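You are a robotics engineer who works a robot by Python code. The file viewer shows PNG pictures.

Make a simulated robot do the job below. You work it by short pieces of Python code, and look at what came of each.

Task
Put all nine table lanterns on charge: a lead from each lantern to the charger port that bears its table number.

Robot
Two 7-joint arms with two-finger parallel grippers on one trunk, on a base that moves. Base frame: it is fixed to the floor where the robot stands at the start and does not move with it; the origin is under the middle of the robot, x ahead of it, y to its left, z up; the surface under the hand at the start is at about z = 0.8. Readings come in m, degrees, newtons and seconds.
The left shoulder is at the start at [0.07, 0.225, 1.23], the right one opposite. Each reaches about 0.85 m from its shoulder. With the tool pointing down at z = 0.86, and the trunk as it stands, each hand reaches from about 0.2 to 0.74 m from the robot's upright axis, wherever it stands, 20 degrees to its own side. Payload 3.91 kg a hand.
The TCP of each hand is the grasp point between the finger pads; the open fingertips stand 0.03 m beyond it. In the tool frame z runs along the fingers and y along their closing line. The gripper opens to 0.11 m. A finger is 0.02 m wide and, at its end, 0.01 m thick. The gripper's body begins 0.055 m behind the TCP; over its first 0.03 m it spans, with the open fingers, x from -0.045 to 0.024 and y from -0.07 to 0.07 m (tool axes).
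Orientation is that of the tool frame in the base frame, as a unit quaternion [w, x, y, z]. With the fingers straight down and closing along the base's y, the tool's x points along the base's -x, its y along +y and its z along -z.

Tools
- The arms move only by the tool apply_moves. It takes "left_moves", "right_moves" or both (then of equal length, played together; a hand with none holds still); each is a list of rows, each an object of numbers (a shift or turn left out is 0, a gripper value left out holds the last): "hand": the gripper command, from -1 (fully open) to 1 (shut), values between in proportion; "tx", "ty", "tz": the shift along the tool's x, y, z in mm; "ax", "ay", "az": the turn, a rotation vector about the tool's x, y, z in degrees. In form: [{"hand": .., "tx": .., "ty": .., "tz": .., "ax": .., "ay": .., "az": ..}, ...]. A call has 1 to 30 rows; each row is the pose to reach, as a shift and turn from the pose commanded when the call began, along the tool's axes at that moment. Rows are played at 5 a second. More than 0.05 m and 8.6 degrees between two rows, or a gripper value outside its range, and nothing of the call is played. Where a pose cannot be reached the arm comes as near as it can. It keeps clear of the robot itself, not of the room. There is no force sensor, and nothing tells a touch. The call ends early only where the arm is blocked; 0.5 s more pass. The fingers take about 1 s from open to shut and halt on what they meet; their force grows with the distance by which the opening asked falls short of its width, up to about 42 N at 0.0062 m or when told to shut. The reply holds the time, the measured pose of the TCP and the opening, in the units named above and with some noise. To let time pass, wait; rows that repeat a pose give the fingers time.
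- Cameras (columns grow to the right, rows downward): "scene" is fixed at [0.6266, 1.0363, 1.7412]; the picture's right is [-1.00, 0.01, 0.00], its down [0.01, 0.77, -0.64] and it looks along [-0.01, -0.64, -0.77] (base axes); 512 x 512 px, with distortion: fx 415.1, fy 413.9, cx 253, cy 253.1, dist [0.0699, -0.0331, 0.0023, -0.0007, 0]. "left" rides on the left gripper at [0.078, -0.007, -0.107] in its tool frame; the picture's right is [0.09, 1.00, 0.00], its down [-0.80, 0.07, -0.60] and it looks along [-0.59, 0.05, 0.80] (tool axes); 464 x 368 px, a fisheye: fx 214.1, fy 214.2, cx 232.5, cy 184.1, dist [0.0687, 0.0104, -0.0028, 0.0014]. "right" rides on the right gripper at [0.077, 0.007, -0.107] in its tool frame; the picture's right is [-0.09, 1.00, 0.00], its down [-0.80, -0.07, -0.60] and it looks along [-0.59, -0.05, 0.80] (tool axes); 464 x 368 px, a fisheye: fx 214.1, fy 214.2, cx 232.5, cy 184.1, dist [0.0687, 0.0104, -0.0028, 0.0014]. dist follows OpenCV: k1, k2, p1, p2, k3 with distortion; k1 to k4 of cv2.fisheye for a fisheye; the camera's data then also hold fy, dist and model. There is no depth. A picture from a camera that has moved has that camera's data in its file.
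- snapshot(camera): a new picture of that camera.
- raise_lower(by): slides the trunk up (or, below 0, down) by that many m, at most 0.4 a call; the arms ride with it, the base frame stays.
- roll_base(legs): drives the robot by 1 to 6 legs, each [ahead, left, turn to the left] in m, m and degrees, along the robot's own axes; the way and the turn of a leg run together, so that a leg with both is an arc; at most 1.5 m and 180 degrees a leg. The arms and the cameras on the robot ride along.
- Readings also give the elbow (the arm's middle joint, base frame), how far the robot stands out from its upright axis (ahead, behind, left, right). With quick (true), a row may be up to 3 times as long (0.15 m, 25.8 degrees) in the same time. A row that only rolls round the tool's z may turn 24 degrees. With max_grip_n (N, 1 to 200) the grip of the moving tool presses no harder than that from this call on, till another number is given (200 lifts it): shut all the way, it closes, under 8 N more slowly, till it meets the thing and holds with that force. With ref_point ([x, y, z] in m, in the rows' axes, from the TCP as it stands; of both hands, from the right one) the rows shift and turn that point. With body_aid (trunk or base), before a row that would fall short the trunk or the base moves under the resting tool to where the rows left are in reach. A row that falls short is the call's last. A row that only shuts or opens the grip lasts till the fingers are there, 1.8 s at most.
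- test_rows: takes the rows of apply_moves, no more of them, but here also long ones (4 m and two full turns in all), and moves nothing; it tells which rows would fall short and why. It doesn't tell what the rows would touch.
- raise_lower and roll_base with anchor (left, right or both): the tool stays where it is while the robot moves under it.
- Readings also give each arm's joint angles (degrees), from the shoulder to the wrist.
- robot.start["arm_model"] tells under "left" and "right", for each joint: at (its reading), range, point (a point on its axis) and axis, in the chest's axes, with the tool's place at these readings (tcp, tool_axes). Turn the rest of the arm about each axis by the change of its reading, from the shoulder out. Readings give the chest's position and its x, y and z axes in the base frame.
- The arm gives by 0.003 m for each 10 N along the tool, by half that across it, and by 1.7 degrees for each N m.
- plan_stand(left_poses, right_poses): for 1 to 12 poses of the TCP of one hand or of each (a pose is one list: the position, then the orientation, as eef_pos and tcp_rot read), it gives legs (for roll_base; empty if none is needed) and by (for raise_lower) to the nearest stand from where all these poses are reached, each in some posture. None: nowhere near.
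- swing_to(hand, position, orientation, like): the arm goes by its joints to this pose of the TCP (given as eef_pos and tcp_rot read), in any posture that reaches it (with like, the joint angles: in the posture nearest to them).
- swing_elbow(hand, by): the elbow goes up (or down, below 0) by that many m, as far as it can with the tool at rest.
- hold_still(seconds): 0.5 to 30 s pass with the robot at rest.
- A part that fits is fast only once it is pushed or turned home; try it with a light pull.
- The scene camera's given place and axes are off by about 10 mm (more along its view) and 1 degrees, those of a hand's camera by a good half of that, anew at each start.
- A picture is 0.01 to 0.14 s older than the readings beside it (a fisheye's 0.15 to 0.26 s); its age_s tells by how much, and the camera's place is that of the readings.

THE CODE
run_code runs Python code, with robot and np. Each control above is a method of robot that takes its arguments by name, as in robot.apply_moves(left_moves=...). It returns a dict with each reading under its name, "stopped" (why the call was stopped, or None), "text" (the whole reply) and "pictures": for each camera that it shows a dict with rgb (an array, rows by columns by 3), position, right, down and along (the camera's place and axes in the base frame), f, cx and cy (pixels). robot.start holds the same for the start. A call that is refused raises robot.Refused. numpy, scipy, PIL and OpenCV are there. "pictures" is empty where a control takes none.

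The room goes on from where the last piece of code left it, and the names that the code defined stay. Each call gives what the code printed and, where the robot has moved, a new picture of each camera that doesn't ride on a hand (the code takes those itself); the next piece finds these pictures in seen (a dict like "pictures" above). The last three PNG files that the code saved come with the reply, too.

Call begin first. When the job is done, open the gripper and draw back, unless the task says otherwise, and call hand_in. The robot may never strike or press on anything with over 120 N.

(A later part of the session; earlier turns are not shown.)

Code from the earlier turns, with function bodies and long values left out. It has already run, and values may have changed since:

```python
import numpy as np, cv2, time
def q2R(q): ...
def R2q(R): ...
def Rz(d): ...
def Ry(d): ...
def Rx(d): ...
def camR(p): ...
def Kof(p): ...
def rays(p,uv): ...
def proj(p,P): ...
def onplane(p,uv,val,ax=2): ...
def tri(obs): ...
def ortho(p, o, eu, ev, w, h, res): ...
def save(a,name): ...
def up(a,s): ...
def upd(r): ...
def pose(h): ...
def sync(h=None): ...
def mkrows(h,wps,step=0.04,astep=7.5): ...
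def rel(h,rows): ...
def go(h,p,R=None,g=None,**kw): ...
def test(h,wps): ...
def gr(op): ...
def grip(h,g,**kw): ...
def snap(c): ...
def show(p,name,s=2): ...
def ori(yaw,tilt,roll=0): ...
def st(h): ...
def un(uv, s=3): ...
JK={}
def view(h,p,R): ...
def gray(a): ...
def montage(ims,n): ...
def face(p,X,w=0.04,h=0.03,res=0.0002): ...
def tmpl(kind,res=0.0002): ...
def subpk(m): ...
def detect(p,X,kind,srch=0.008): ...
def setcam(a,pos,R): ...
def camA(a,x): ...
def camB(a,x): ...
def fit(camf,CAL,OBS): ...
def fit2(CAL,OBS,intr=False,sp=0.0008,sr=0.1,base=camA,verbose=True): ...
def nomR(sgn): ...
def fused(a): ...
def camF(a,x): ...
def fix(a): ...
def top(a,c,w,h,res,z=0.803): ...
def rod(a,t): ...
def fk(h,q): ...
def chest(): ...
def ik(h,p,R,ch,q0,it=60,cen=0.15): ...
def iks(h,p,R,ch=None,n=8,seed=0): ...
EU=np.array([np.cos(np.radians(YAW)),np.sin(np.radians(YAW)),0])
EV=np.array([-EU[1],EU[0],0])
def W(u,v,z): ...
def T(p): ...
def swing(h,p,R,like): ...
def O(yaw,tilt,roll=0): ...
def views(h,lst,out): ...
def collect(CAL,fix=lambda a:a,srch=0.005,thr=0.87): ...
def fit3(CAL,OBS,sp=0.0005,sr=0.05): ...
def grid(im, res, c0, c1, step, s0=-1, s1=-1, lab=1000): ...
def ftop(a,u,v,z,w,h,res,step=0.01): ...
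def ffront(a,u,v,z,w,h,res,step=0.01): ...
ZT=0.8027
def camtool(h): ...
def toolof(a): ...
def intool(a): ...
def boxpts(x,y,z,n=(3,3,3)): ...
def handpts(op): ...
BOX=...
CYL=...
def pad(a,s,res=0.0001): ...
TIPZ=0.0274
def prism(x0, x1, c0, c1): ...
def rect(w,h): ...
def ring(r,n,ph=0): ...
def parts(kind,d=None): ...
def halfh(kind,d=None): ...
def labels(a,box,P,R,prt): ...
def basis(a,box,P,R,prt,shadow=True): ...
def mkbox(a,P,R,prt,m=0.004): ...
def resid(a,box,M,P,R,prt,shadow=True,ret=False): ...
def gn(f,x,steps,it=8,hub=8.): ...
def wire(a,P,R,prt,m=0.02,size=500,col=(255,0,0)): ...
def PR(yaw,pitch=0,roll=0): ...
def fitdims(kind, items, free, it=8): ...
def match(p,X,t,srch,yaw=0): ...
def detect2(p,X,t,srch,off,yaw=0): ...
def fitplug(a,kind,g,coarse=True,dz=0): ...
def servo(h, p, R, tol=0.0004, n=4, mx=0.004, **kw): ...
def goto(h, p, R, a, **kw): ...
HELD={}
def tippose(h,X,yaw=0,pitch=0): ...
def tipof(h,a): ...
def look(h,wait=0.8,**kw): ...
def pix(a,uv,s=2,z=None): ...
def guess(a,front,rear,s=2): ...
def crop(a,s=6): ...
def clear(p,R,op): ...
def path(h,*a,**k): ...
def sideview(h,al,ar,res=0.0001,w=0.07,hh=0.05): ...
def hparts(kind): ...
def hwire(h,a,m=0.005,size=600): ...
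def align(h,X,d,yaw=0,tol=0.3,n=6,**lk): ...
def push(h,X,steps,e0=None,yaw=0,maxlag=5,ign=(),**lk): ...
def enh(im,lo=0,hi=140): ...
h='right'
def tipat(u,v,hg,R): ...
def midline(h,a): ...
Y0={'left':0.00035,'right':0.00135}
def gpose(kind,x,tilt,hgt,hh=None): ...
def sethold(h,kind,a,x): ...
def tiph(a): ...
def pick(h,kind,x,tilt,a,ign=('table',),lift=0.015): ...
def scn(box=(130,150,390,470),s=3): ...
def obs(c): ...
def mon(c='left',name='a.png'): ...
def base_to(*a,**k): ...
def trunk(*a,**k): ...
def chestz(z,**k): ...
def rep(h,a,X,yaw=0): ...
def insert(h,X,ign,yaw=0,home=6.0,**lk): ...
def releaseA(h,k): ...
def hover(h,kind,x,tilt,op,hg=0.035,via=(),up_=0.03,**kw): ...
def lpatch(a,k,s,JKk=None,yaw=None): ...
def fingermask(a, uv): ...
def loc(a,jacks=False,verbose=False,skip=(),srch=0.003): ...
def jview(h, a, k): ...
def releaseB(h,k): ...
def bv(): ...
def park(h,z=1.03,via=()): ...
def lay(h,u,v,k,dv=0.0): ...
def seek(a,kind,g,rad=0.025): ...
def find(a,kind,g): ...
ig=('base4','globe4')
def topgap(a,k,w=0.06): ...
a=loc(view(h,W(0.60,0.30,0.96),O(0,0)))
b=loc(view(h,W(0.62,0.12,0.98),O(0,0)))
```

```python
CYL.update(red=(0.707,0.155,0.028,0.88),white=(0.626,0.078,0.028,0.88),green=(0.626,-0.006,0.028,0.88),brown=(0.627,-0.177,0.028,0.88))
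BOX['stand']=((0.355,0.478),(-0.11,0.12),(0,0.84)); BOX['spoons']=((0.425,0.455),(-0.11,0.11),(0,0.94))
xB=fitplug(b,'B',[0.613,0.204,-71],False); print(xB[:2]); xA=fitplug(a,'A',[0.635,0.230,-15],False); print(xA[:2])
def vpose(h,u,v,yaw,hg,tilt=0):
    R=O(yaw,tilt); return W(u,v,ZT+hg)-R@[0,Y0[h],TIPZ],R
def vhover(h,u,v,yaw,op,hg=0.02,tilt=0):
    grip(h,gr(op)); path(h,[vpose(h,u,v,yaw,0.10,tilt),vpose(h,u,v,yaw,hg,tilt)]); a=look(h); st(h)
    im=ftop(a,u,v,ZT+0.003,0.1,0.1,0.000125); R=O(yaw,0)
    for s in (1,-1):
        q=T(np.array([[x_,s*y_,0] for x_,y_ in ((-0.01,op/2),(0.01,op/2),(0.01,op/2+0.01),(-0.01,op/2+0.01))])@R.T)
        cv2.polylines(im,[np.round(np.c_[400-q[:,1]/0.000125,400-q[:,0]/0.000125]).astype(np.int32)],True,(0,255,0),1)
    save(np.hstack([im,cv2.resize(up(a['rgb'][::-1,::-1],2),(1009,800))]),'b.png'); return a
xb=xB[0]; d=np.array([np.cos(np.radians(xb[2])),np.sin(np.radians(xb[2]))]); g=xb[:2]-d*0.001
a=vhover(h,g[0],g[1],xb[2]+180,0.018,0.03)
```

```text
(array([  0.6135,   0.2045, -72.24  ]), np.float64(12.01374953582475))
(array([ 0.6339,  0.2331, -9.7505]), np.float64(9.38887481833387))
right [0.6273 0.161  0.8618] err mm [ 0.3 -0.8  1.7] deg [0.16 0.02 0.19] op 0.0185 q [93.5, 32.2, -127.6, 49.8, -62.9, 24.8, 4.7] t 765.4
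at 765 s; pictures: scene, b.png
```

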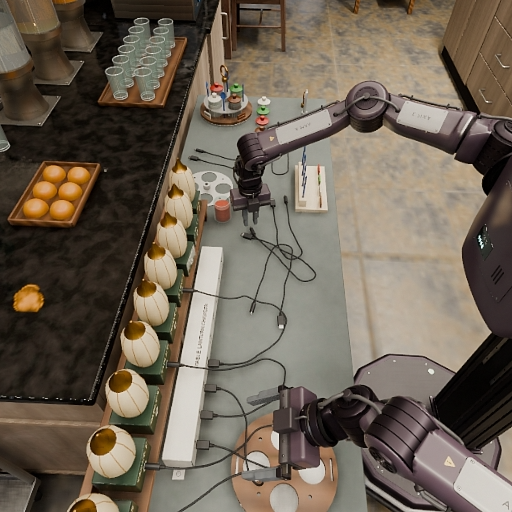

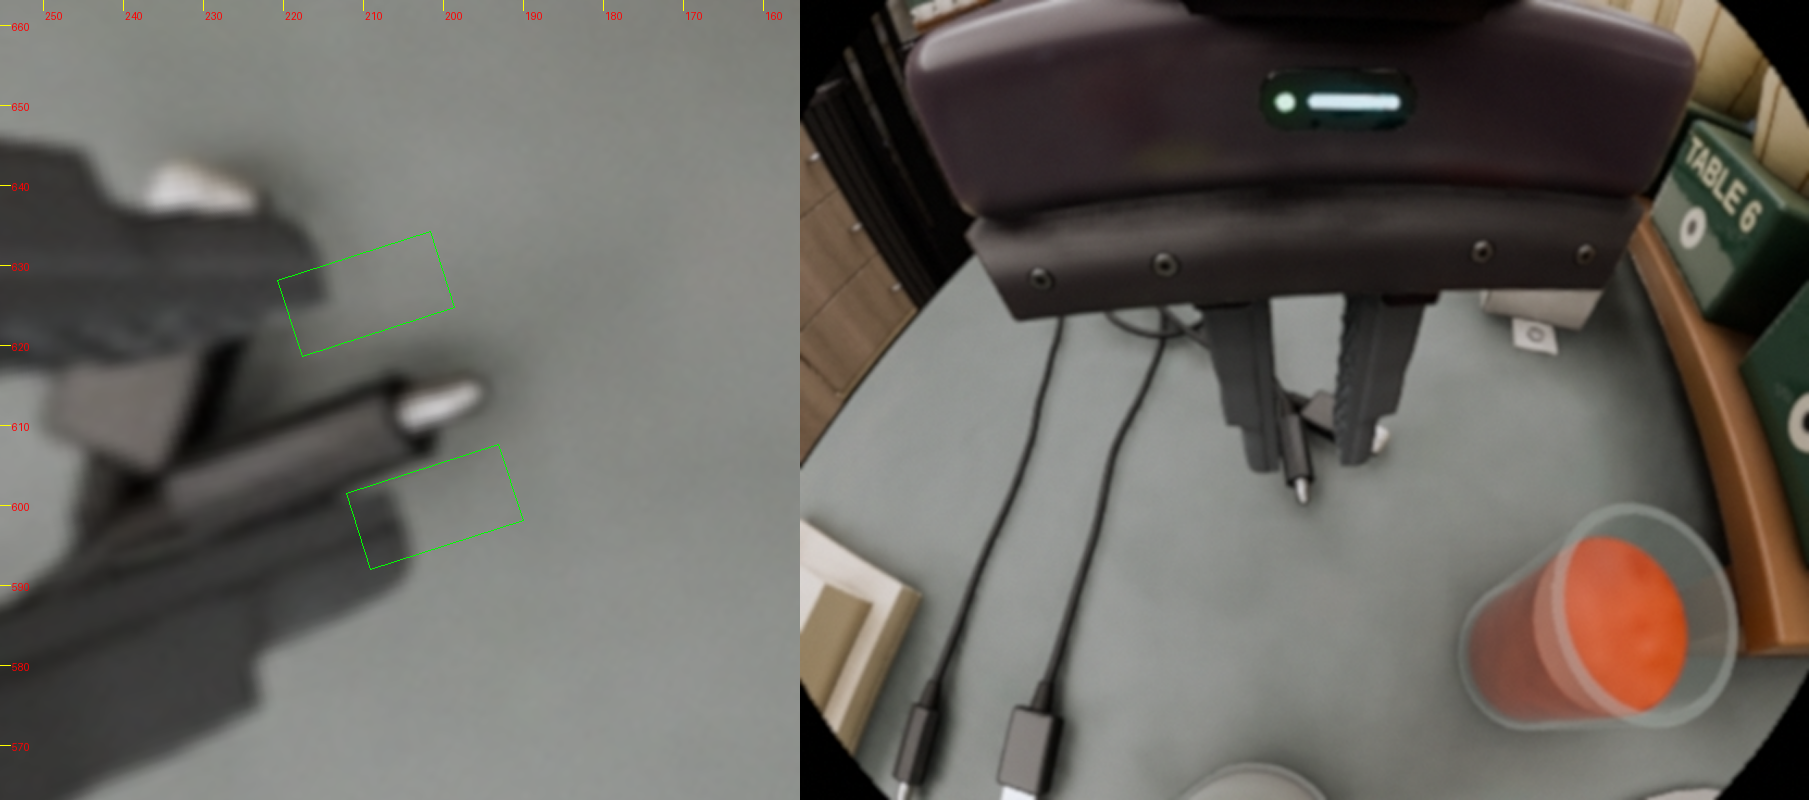

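```python
g=g+np.array([-0.0015,0.0]); yw=xb[2]+180
p,R=vpose(h,g[0],g[1],yw,0.0012); print(clear(p,R,0.018)[:3])
goto(h,p,R,a,ign=('table',),step=0.015); print(grip(h,1))
path(h,[vpose(h,g[0]-0.01,g[1]+0.01,yw,0.06),vpose(h,0.56,0.33,yw+30,0.13),vpose(h,0.46,0.48,yw+80,0.11)],step=0.015,ign=('table',)); st(h)
save(scn(),'a.png')
path(h,[vpose(h,0.41,0.58,yw+120,0.04),vpose(h,0.41,0.585,yw+120,0.002)],step=0.015,mg=0.001); st(h)
grip(h,gr(0.03)); path(h,[vpose(h,0.41,0.585,yw+120,0.08),vpose(h,0.50,0.45,60,0.15),(W(0.58,0.30,1.0),O(0,30))],mg=0.001); save(scn(),'c.png')
```

```text
[(0.0011999999999999789, 'finger', 'table'), (0.026062772413315165, 'body', 'red'), (0.0462999999999999, 'body', 'white')]
0.0106
right [0.4912 0.4469 0.9407] err mm [-1.5 -0.3  0.6] deg [0.23 0.01 0.07] op 0.0106 q [109.0, 25.2, -118.4, 104.2, -66.3, 11.8, -20.6] t 773.3
right [0.4504 0.5553 0.8334] err mm [0.7 0.1 1.3] deg [ 0.26 -0.02  0.23] op 0.0106 q [97.5, 3.5, -124.6, 95.7, -55.0, 4.0, -46.6] t 777.1
Traceback (most recent call last):
  File "code73", line 8, in <module>
    grip(h,gr(0.03)); path(h,[vpose(h,0.41,0.585,yw+120,0.08),vpose(h,0.50,0.45,60,0.15),(W(0.58,0.30,1.0),O(0,30))],mg=0.001); save(scn(),'c.png')
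                      ~~~~^^^^^^^^^^^^^^^^^^^^^^^^^^^^^^^^^^^^^^^^^^^^^^^^^^^^^^^^^^^^^^^^^^^^^^^^^^^^^^^^^^^^^^^^^^^^^^^^^^^^
  File "code34", line 10, in path
    def path(h,*a,**k): CUR['h']=h; return _path0(h,*a,**k)
                                           ~~~~~~^^^^^^^^^^
RuntimeError: right hand would fall short: row 27, 28, 29, 30 (row 27: joint 3, 7 at its end (1 is at the shoulder); short by 0.004 m and 66.0 degrees; another posture of the arm reaches the last pose; with body_aid the robot looks for a place from which the rows are in reach)
at 778 s; pictures: scene, a.png
```

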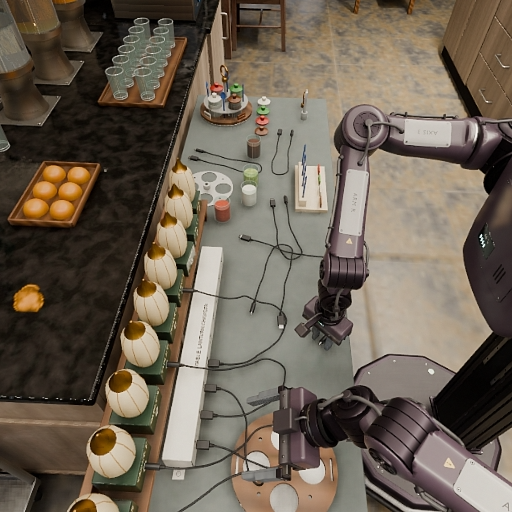

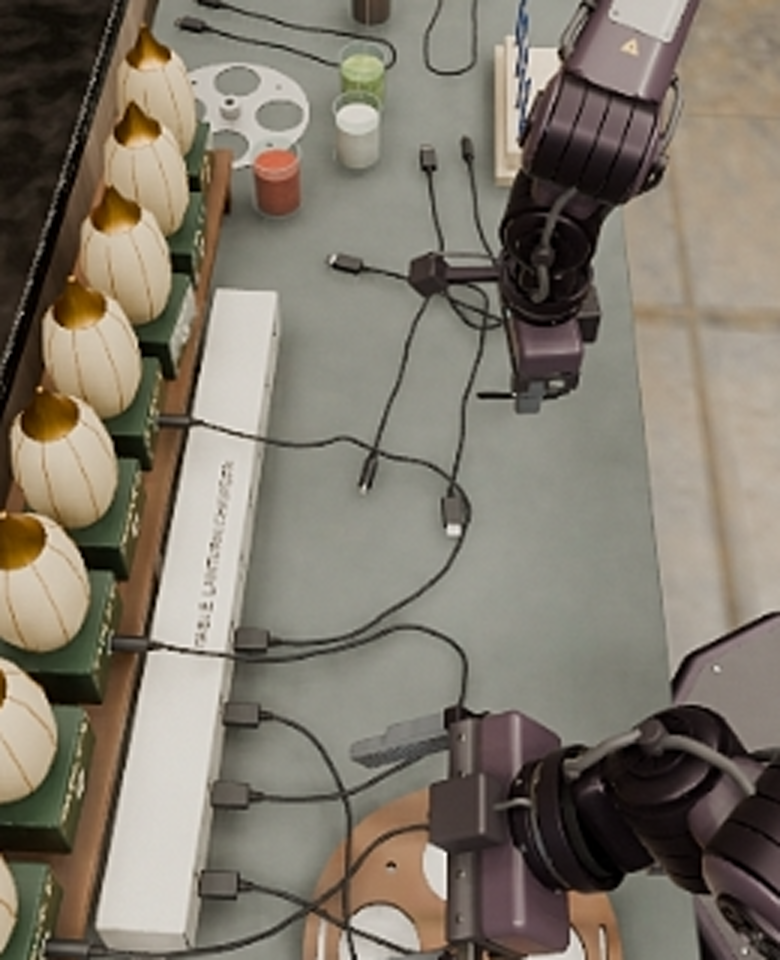

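```python
path(h,[vpose(h,0.41,0.585,yw+120,0.08)],mg=0.001)
path(h,[vpose(h,0.47,0.48,170,0.12)]); st(h)
path(h,[vpose(h,0.50,0.42,100,0.12,15)]); st(h)
path(h,[vpose(h,0.54,0.33,20,0.13,20)]); st(h); save(scn(),'c.png')
a,x=hover(h,'A',np.array([0.634,0.233,-10.]),22,0.03)
```

```text
right [0.5027 0.4456 0.9508] err mm [-0.2 -0.8  0.7] deg [-0.11  0.01  0.04] op 0.0299 q [107.7, 25.5, -115.5, 101.7, -69.5, 11.9, -5.1] t 781.2
right [0.5287 0.376  0.952 ] err mm [-1.3 -0.7  2.8] deg [-0.18 -0.3  -0.02] op 0.0299 q [98.8, 44.5, -106.5, 96.7, -68.6, 15.7, 43.7] t 783.5
right [0.5519 0.2867 0.9587] err mm [-1.3 -0.9  0.3] deg [-0.02 -0.13  0.15] op 0.0299 q [96.5, 60.5, -101.8, 107.0, -65.0, -7.7, 115.0] t 786.5
right [0.6238 0.1925 0.8671] err mm [-0.6 -0.4  0.2] deg [ 0.17 -0.07  0.52] op 0.0299 q [85.6, 52.7, -105.2, 81.7, -53.3, -13.7, 126.9] t 788.2
seek [  0.642    0.2372 -34.    ] 0.64 fit [  0.6373   0.2401 -18.4433] 4.5
seek [  0.642    0.2373 -39.4433] 0.64 fit [  0.6375   0.2403 -19.1008] 5.1
at 791 s; pictures: scene, c.png, b.png
```

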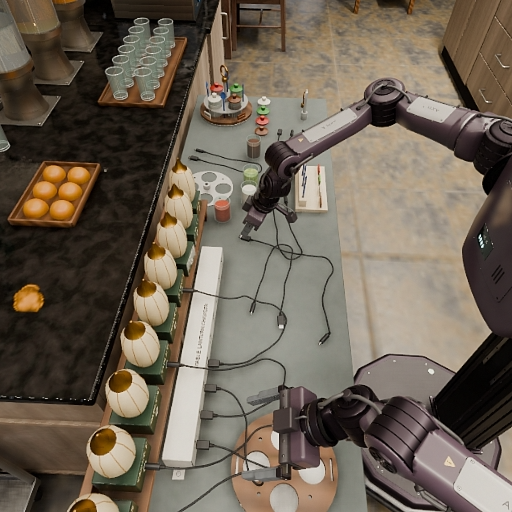

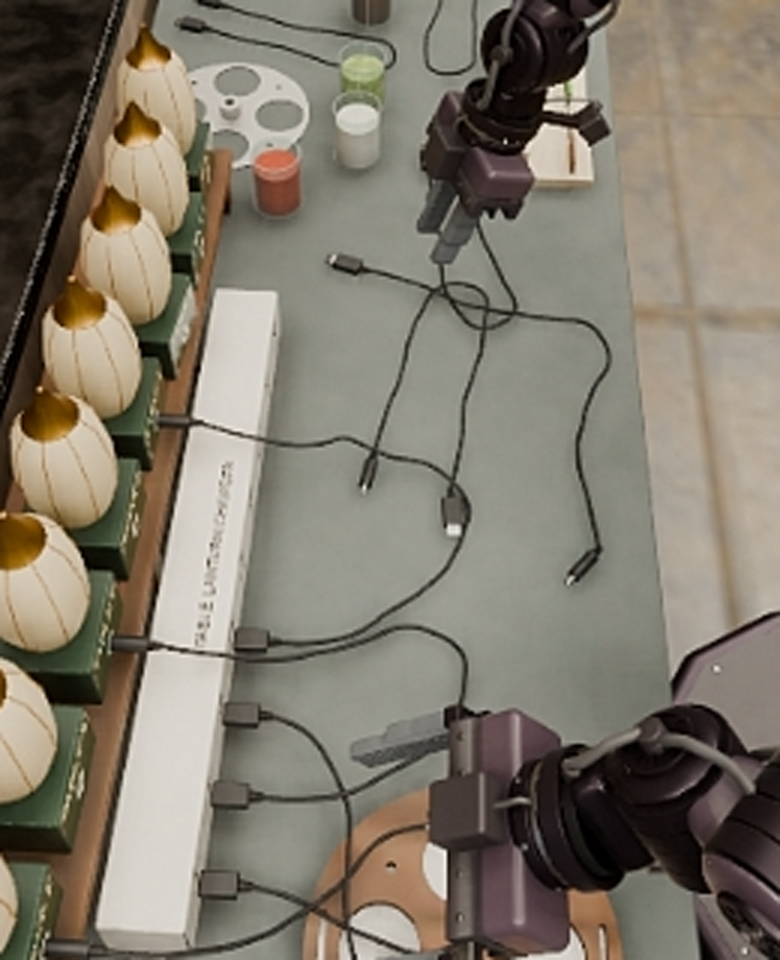

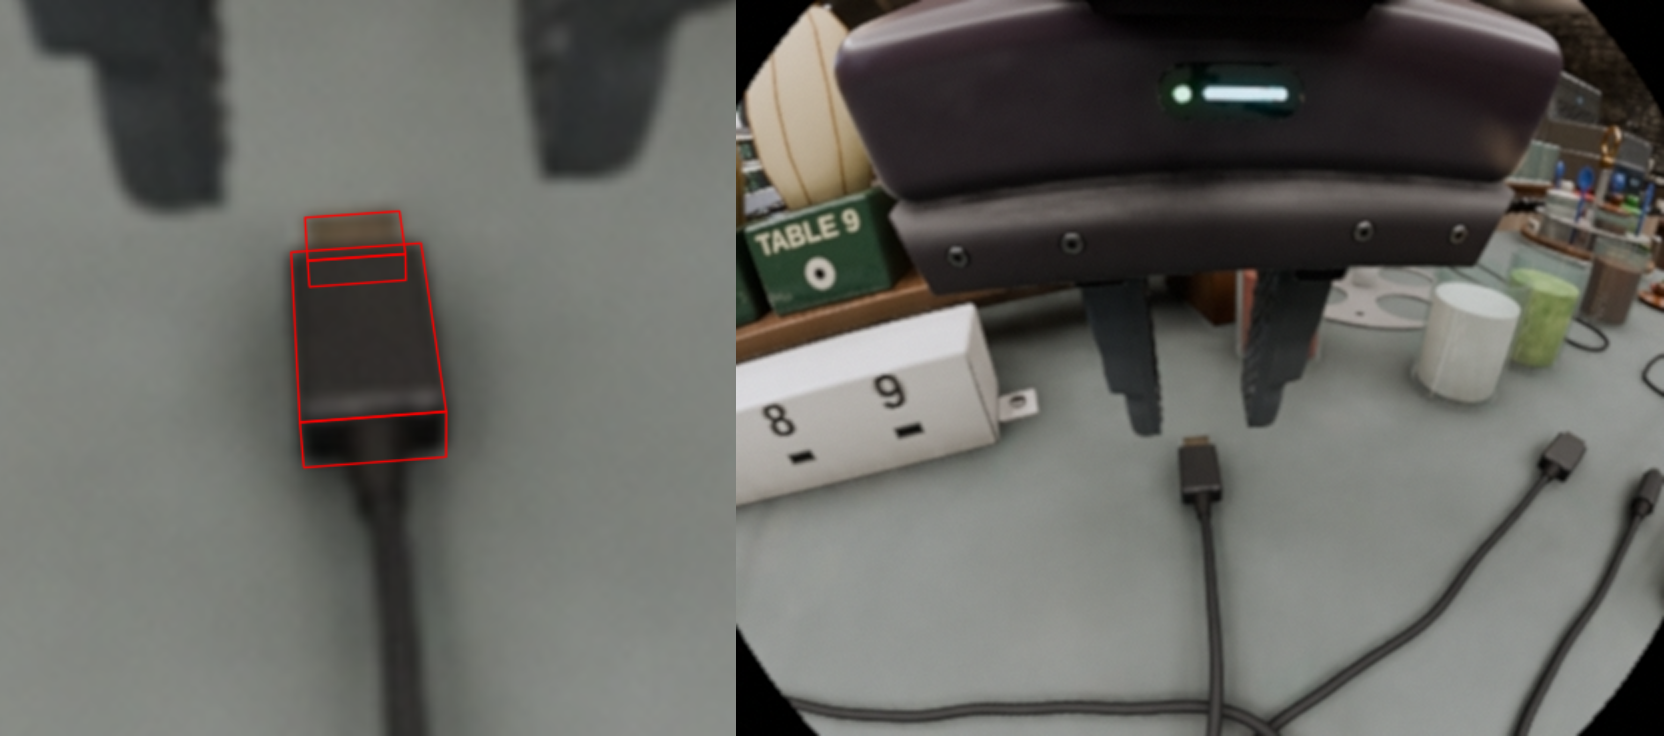

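```python
pick(h,'A',x,22,a)
path(h,[tippose(h,W(0.65,0.25,0.90),-10,10),tippose(h,W(0.65,0.26,0.98),0,25)],step=0.01)
path('left',[(W(0.50,0.72,0.98),O(-85,25))])
trunk(0.1); path('left',[(W(0.50,0.70,1.0),O(-85,25))]); mon(name='b.png')
trunk(0.1); path('left',[(W(0.50,0.70,1.02),O(-85,25))]); mon(name='c.png'); st(h)
```

```text
x [  0.6375   0.2403 -19.1008] x1 [  0.6371   0.2408 -18.7698] 5.898522838942603
tip height -0.68 n 2
x0 [  0.6371   0.2411 -18.6569] 7.654278018255156
op 0.0157
held [-13.0761   0.85    32.8898] tilt 21.987182091933242
op 0.0157
chest z 1.3324 [-0.827, 0.113]
chest z 1.4332 [-0.927, 0.013]
right [0.6258 0.2134 1.1908] err mm [ 0.  -0.1  0. ] deg [0. 0. 0.] op 0.0157 q [91.7, 70.4, -102.8, 107.6, -37.1, -28.5, 114.7] t 814.7
at 815 s; pictures: scene, a.png, b.png, c.png
```

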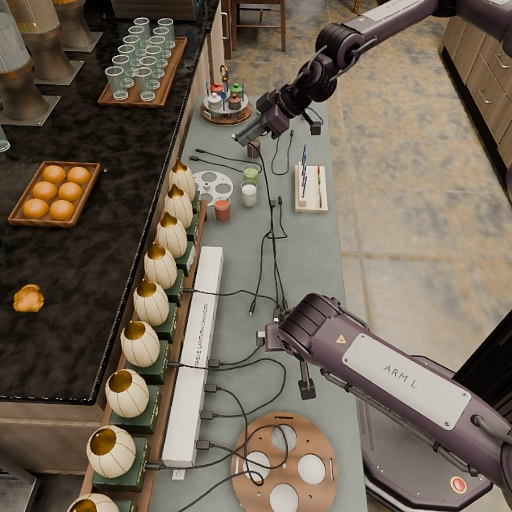

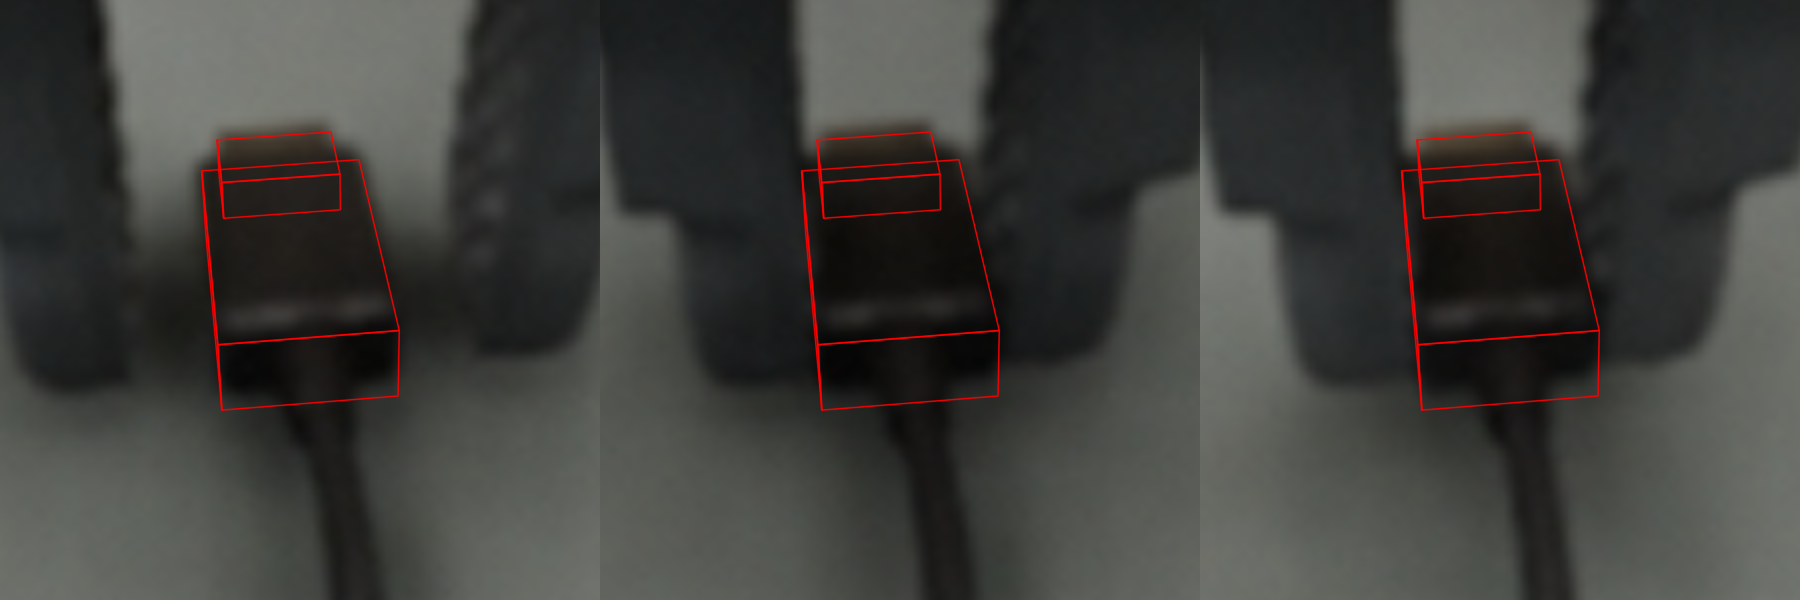

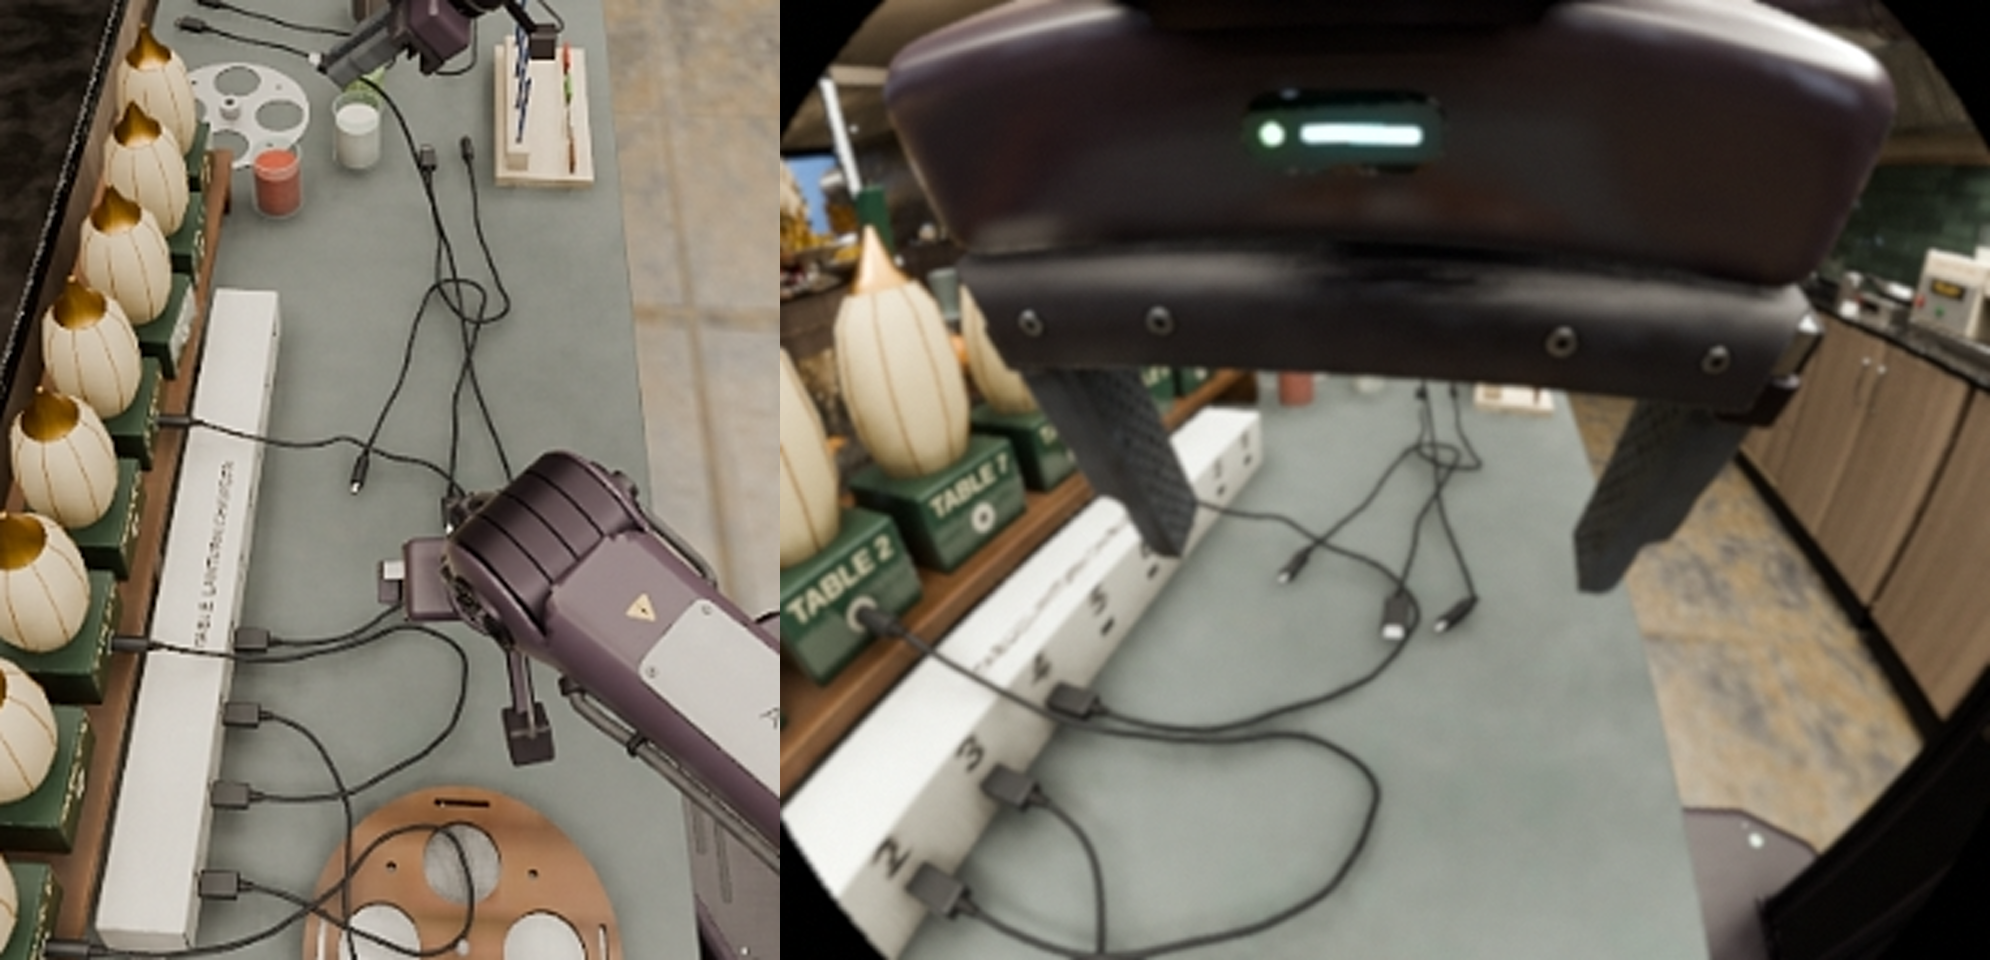

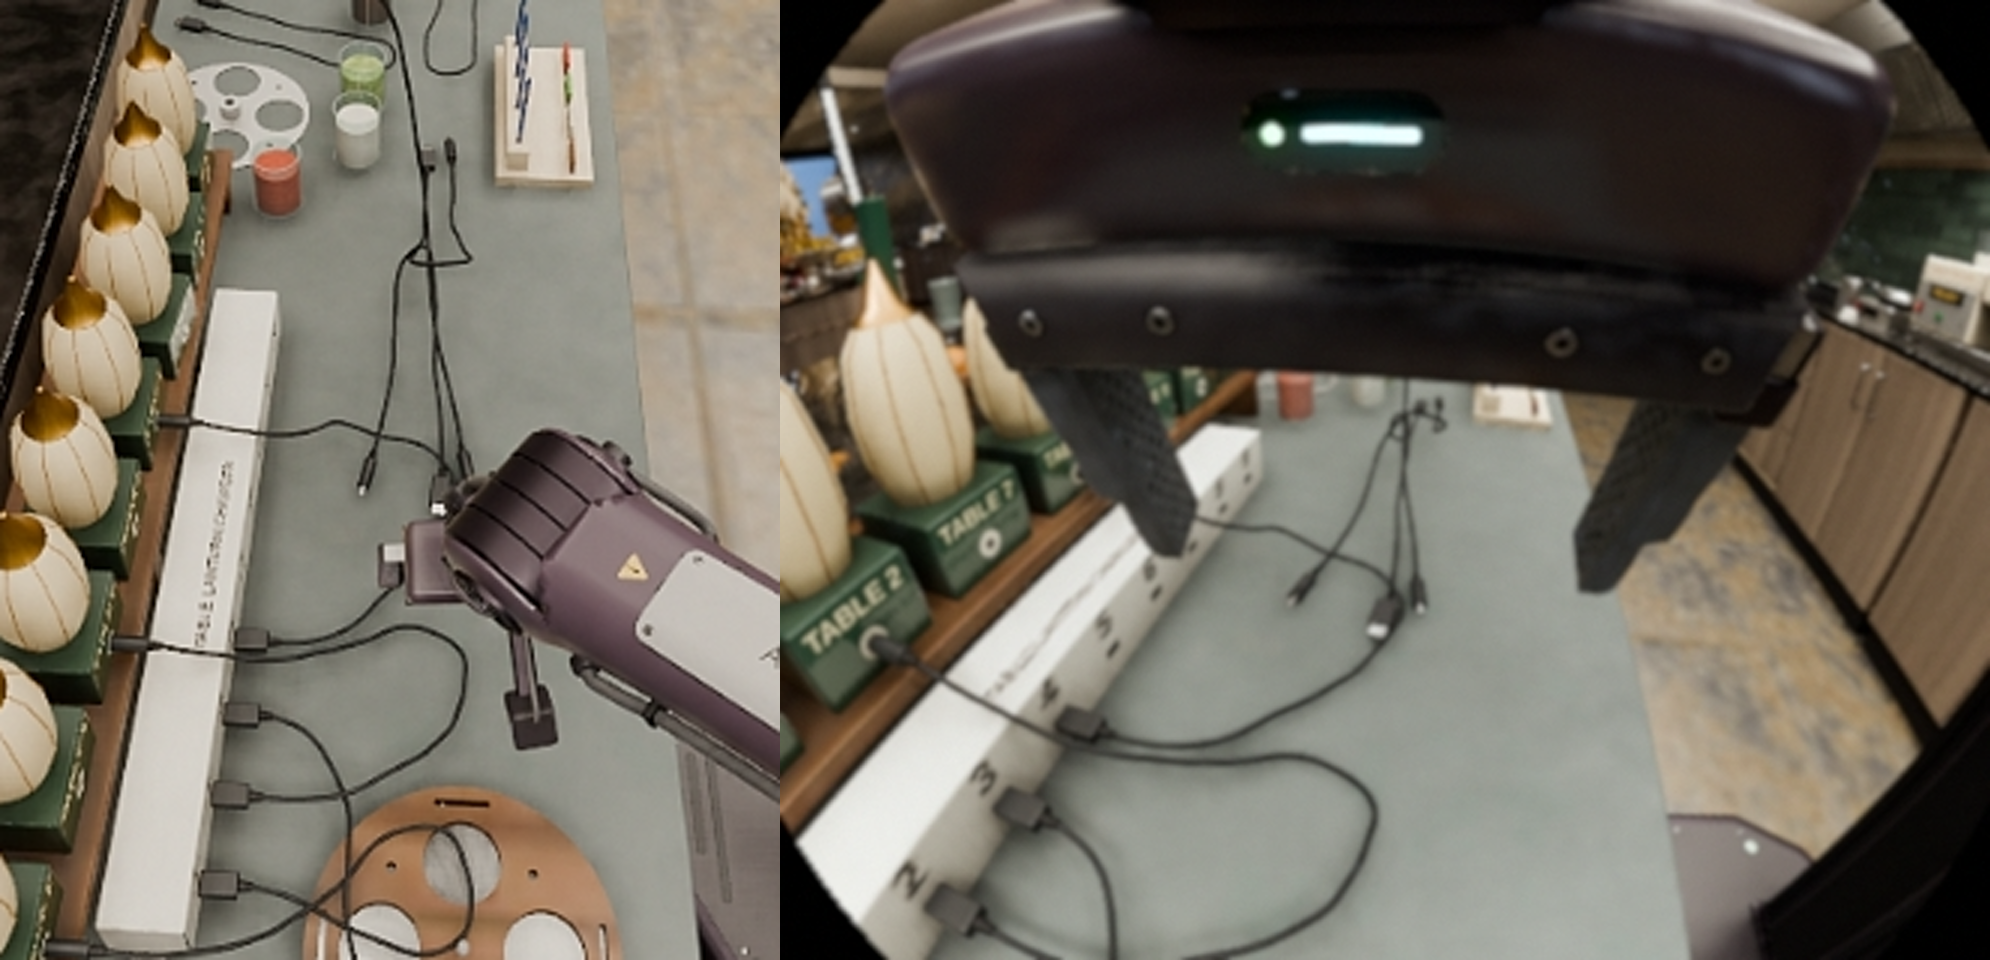

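```python
path('left',[(W(0.50,0.80,1.05),O(-85,38))])
path(h,[tippose(h,W(0.58,0.38,1.26),10,40)],step=0.008); mon(name='b.png')
path(h,[tippose(h,W(0.57,0.42,1.35),10,48)],step=0.008); mon(name='c.png')
```

```text
at 829 s; pictures: scene, b.png, c.png
```

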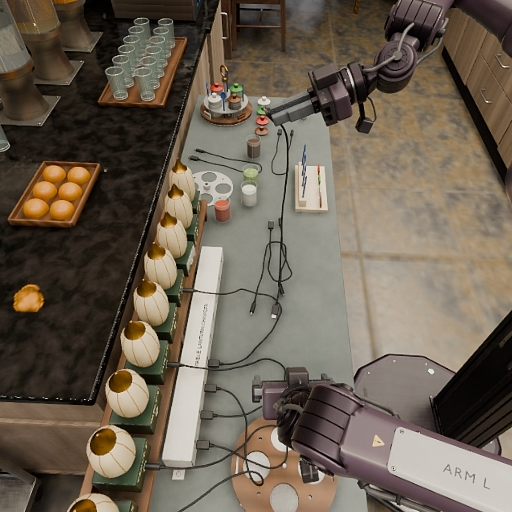

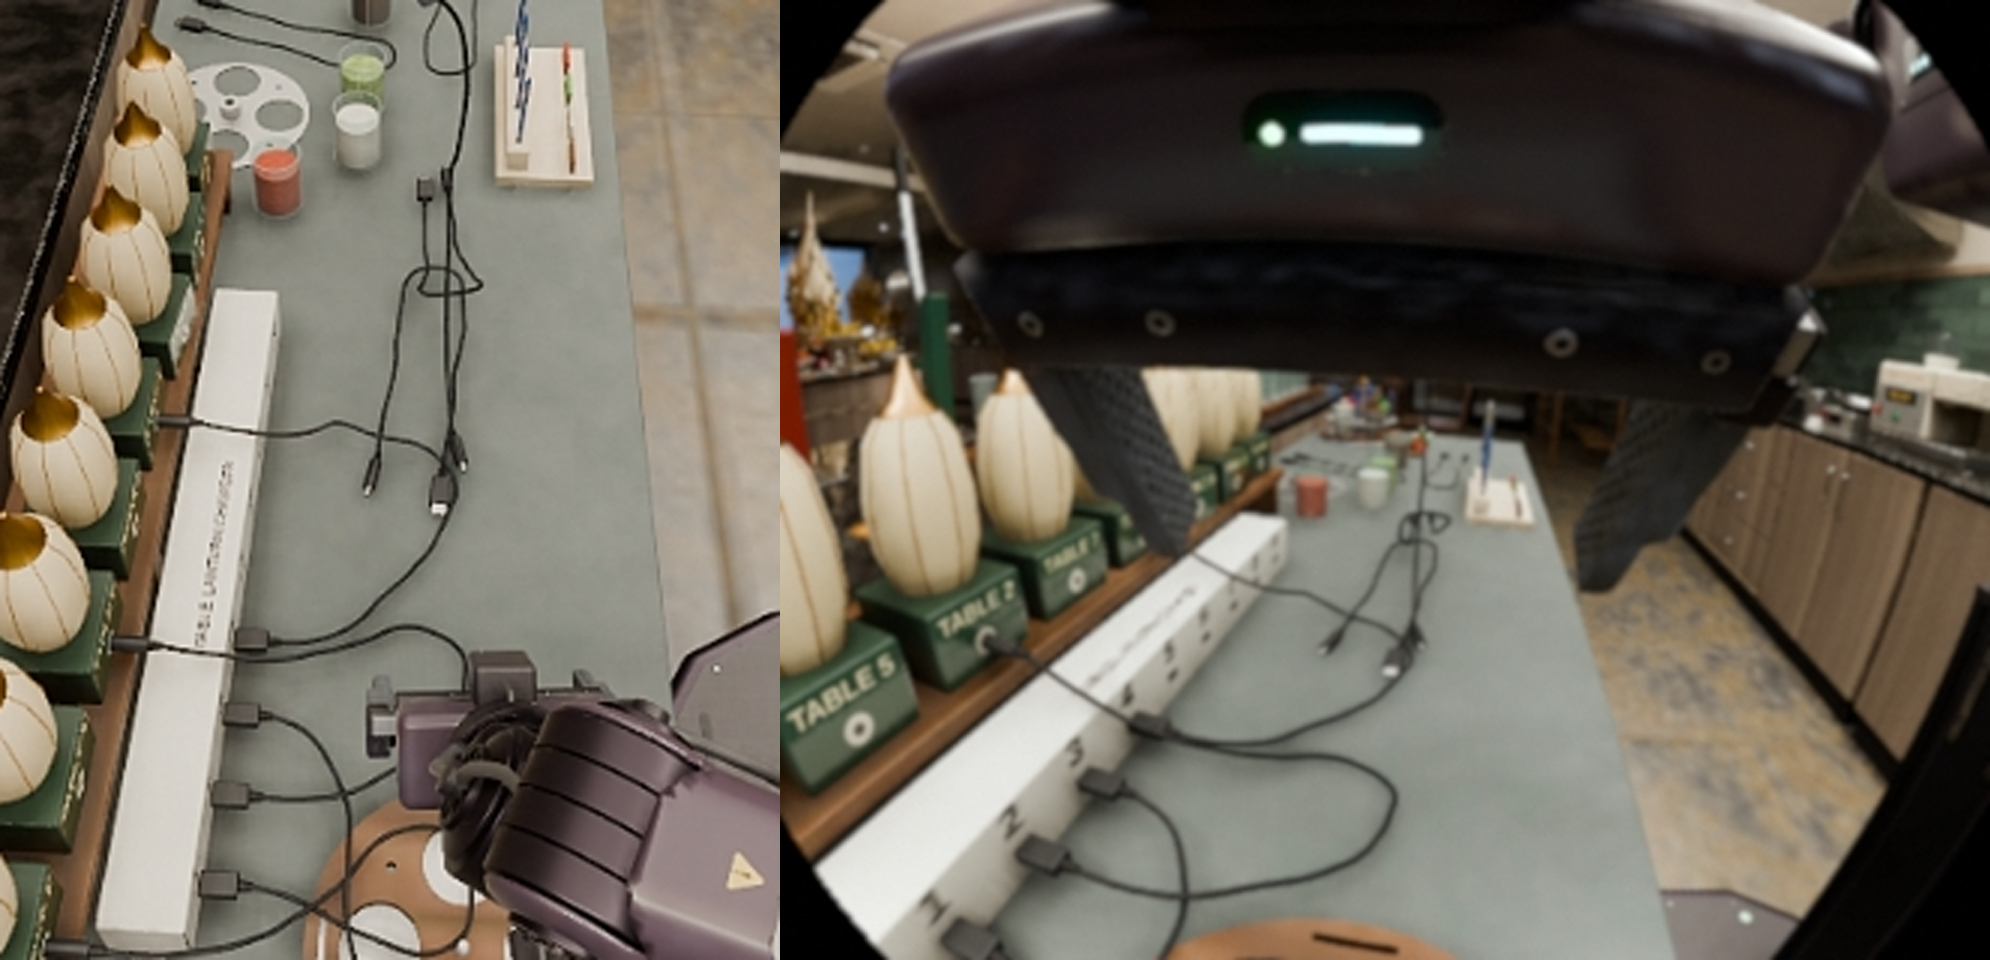

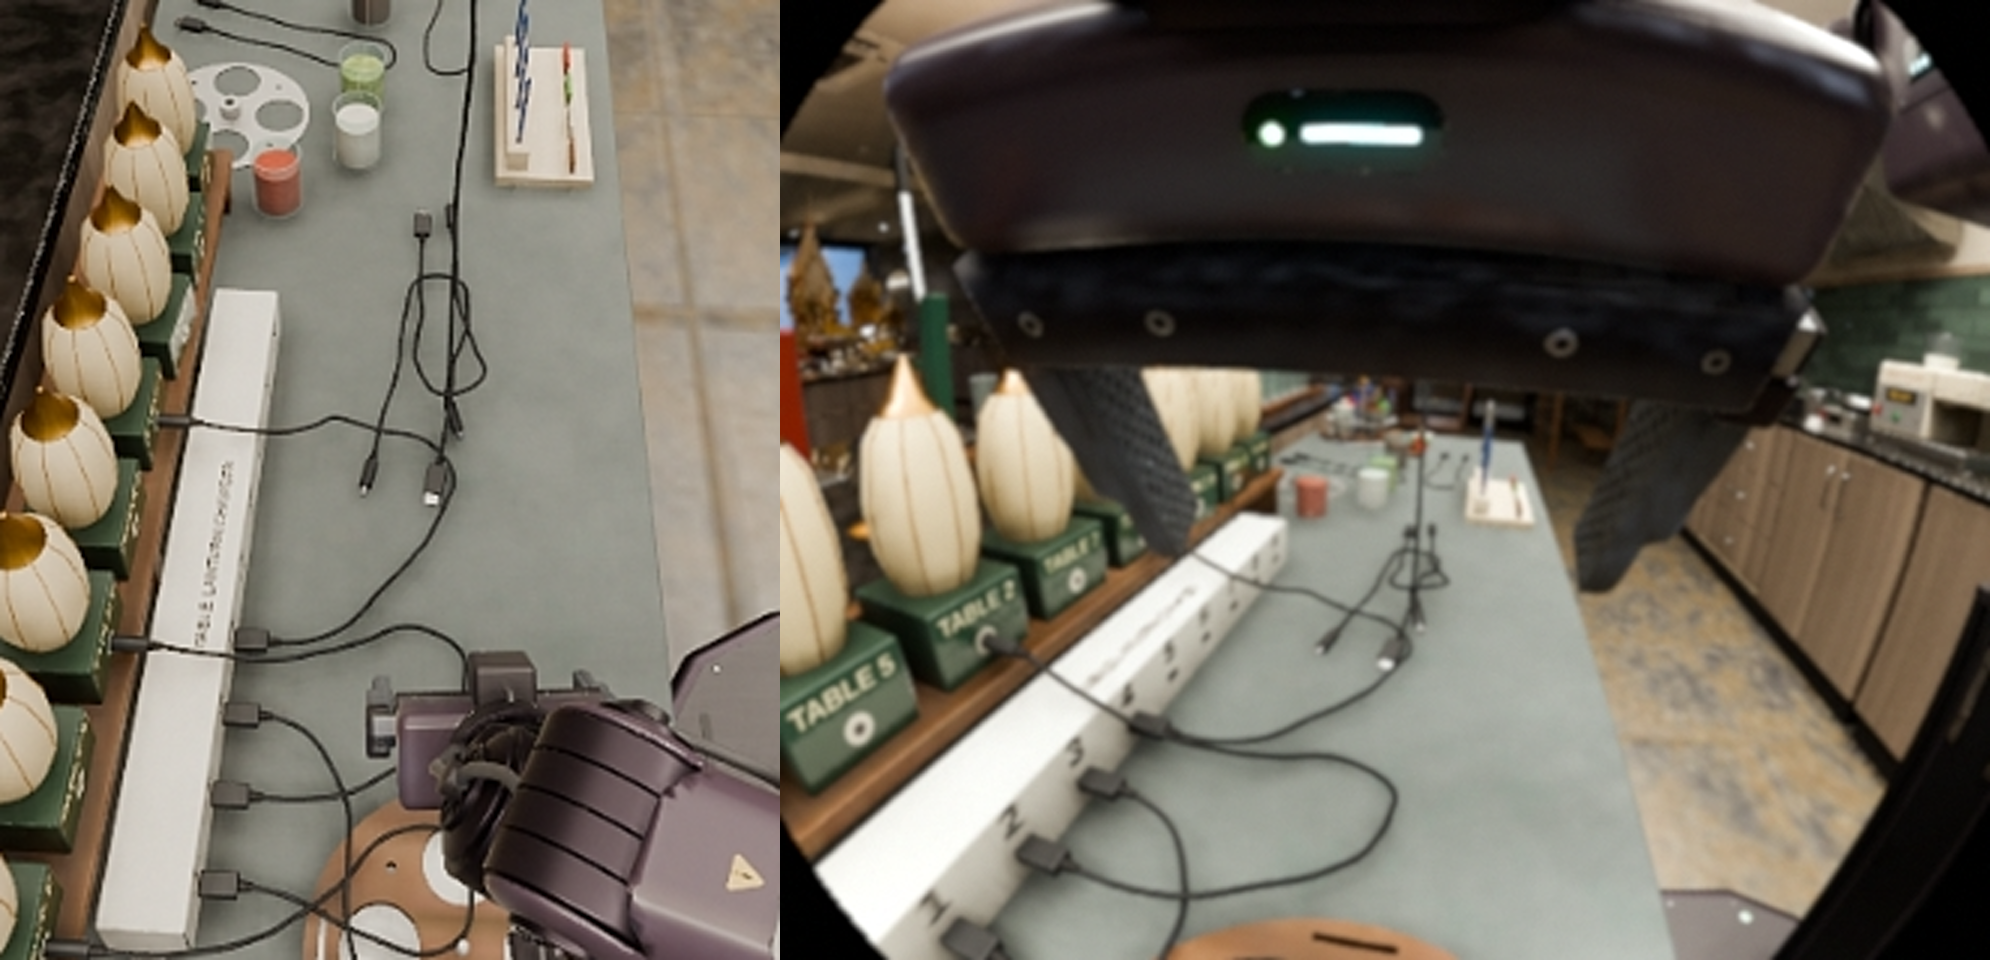

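```python
path(h,[tippose(h,W(0.565,0.38,1.39),10,50),tippose(h,W(0.565,0.36,1.44),10,52)],step=0.006); upd(robot.hold_still(seconds=1)); mon(name='b.png'); st(h)
```

```text
right [0.5507 0.3144 1.4312] err mm [1.5 0.2 1. ] deg [0.48 0.13 0.45] op 0.0157 q [109.4, 81.9, -86.0, 137.1, -47.7, -31.8, 125.2] t 834.6
at 835 s; pictures: scene, b.png
```

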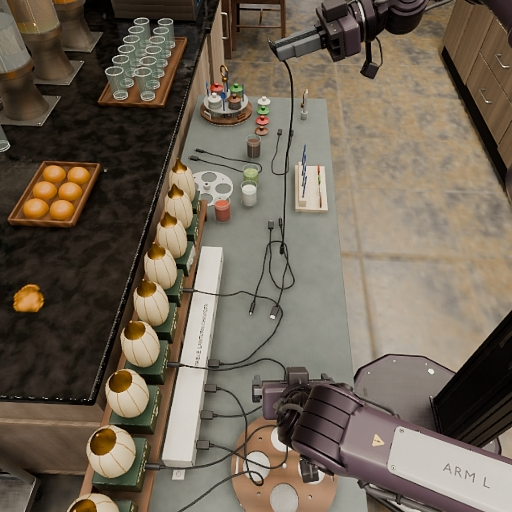

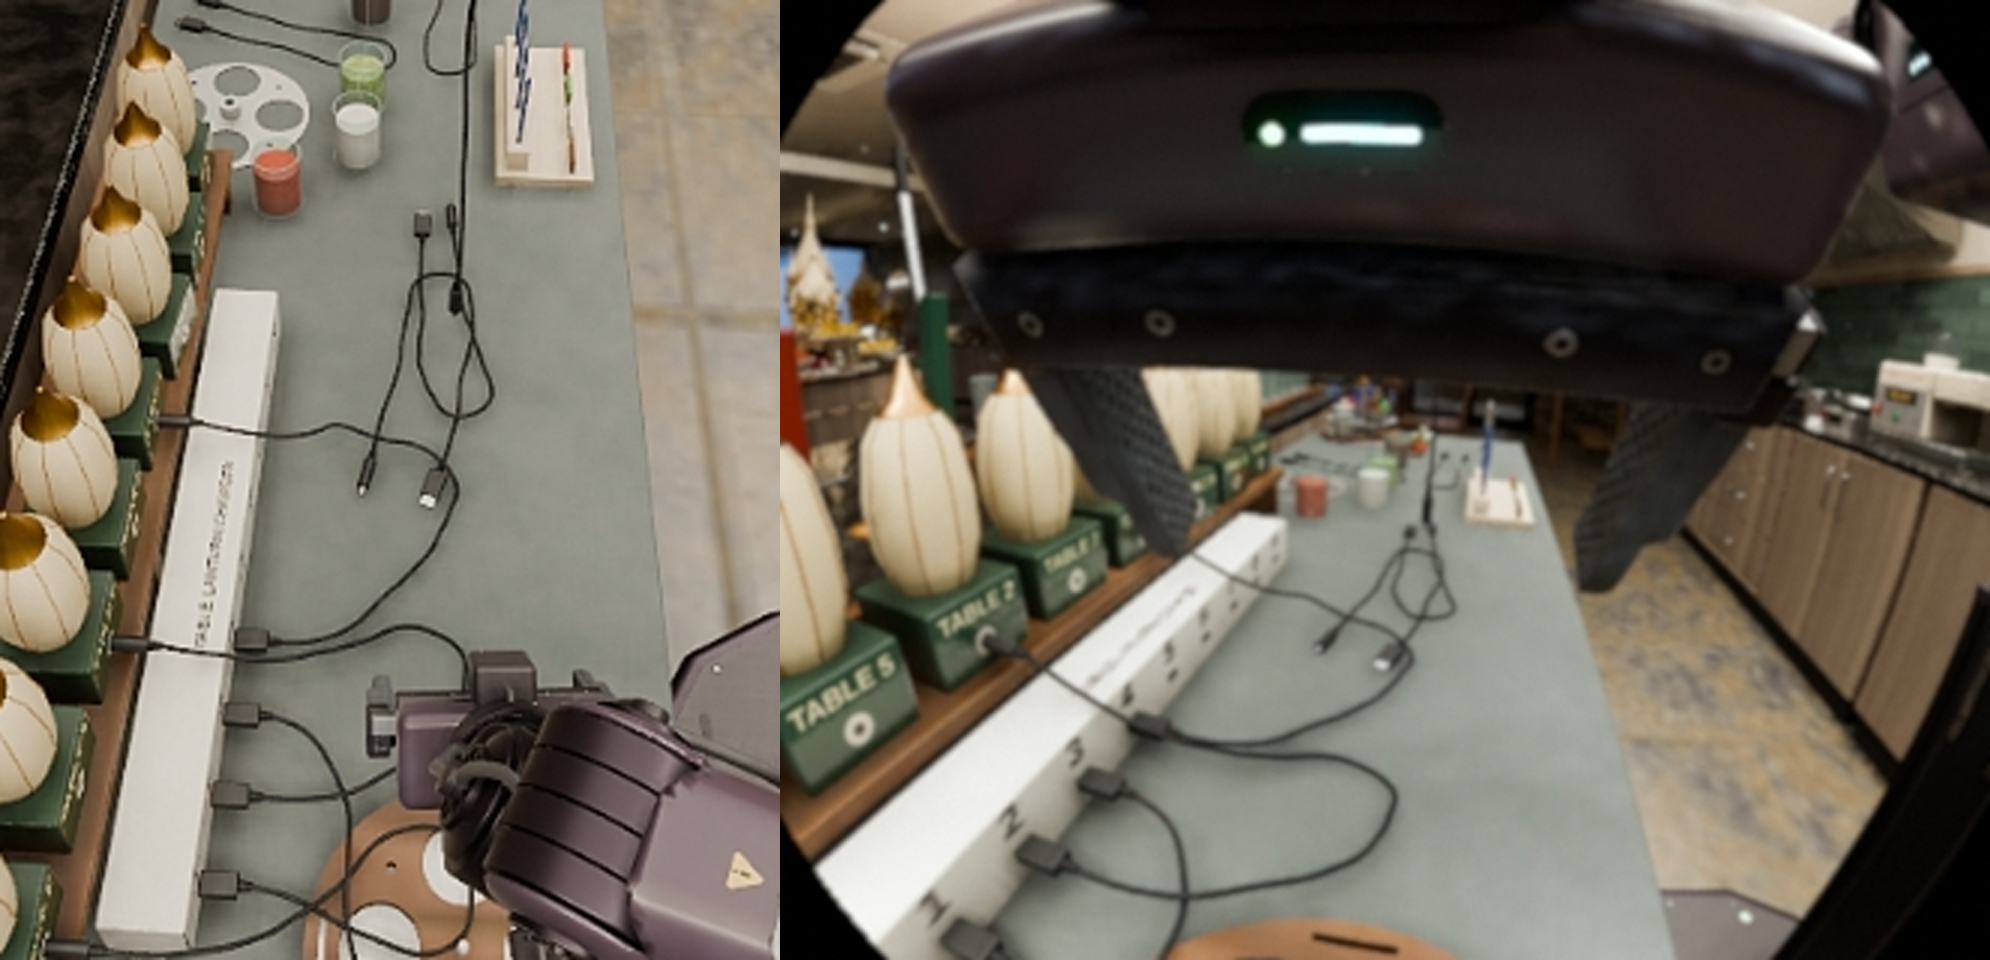

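```python
print(st('right'),st('left'),bv(),HELD)
mon()
```

```text
right [0.5507 0.3144 1.4312] err mm [1.5 0.2 1. ] deg [0.48 0.13 0.45] op 0.0157 q [109.4, 81.9, -86.0, 137.1, -47.7, -31.8, 125.2] t 834.6
left [0.557  0.7646 1.0484] err mm [ 1.7  1.9 -1.6] deg [0.03 0.04 0.15] op 0.1097 q [66.1, 60.8, -87.0, 87.6, -51.9, 22.3, 31.8] t 834.6
None None 0.5738645620931748 {'left': {'kind': 'B', 'P': array([-0.014,  0.   ,  0.033]), 'R': array([[-0.8844,  0.    , -0.4668],
       [ 0.    ,  1.    ,  0.    ],
       [ 0.4668,  0.    , -0.8844]])}, 'right': {'kind': 'A', 'P': array([-0.0131,  0.0008,  0.0329]), 'R': array([[-0.9273,  0.    , -0.3744],
       [ 0.    ,  1.    ,  0.    ],
       [ 0.3744,  0.    , -0.9273]])}}
at 836 s; pictures: scene, a.png
```

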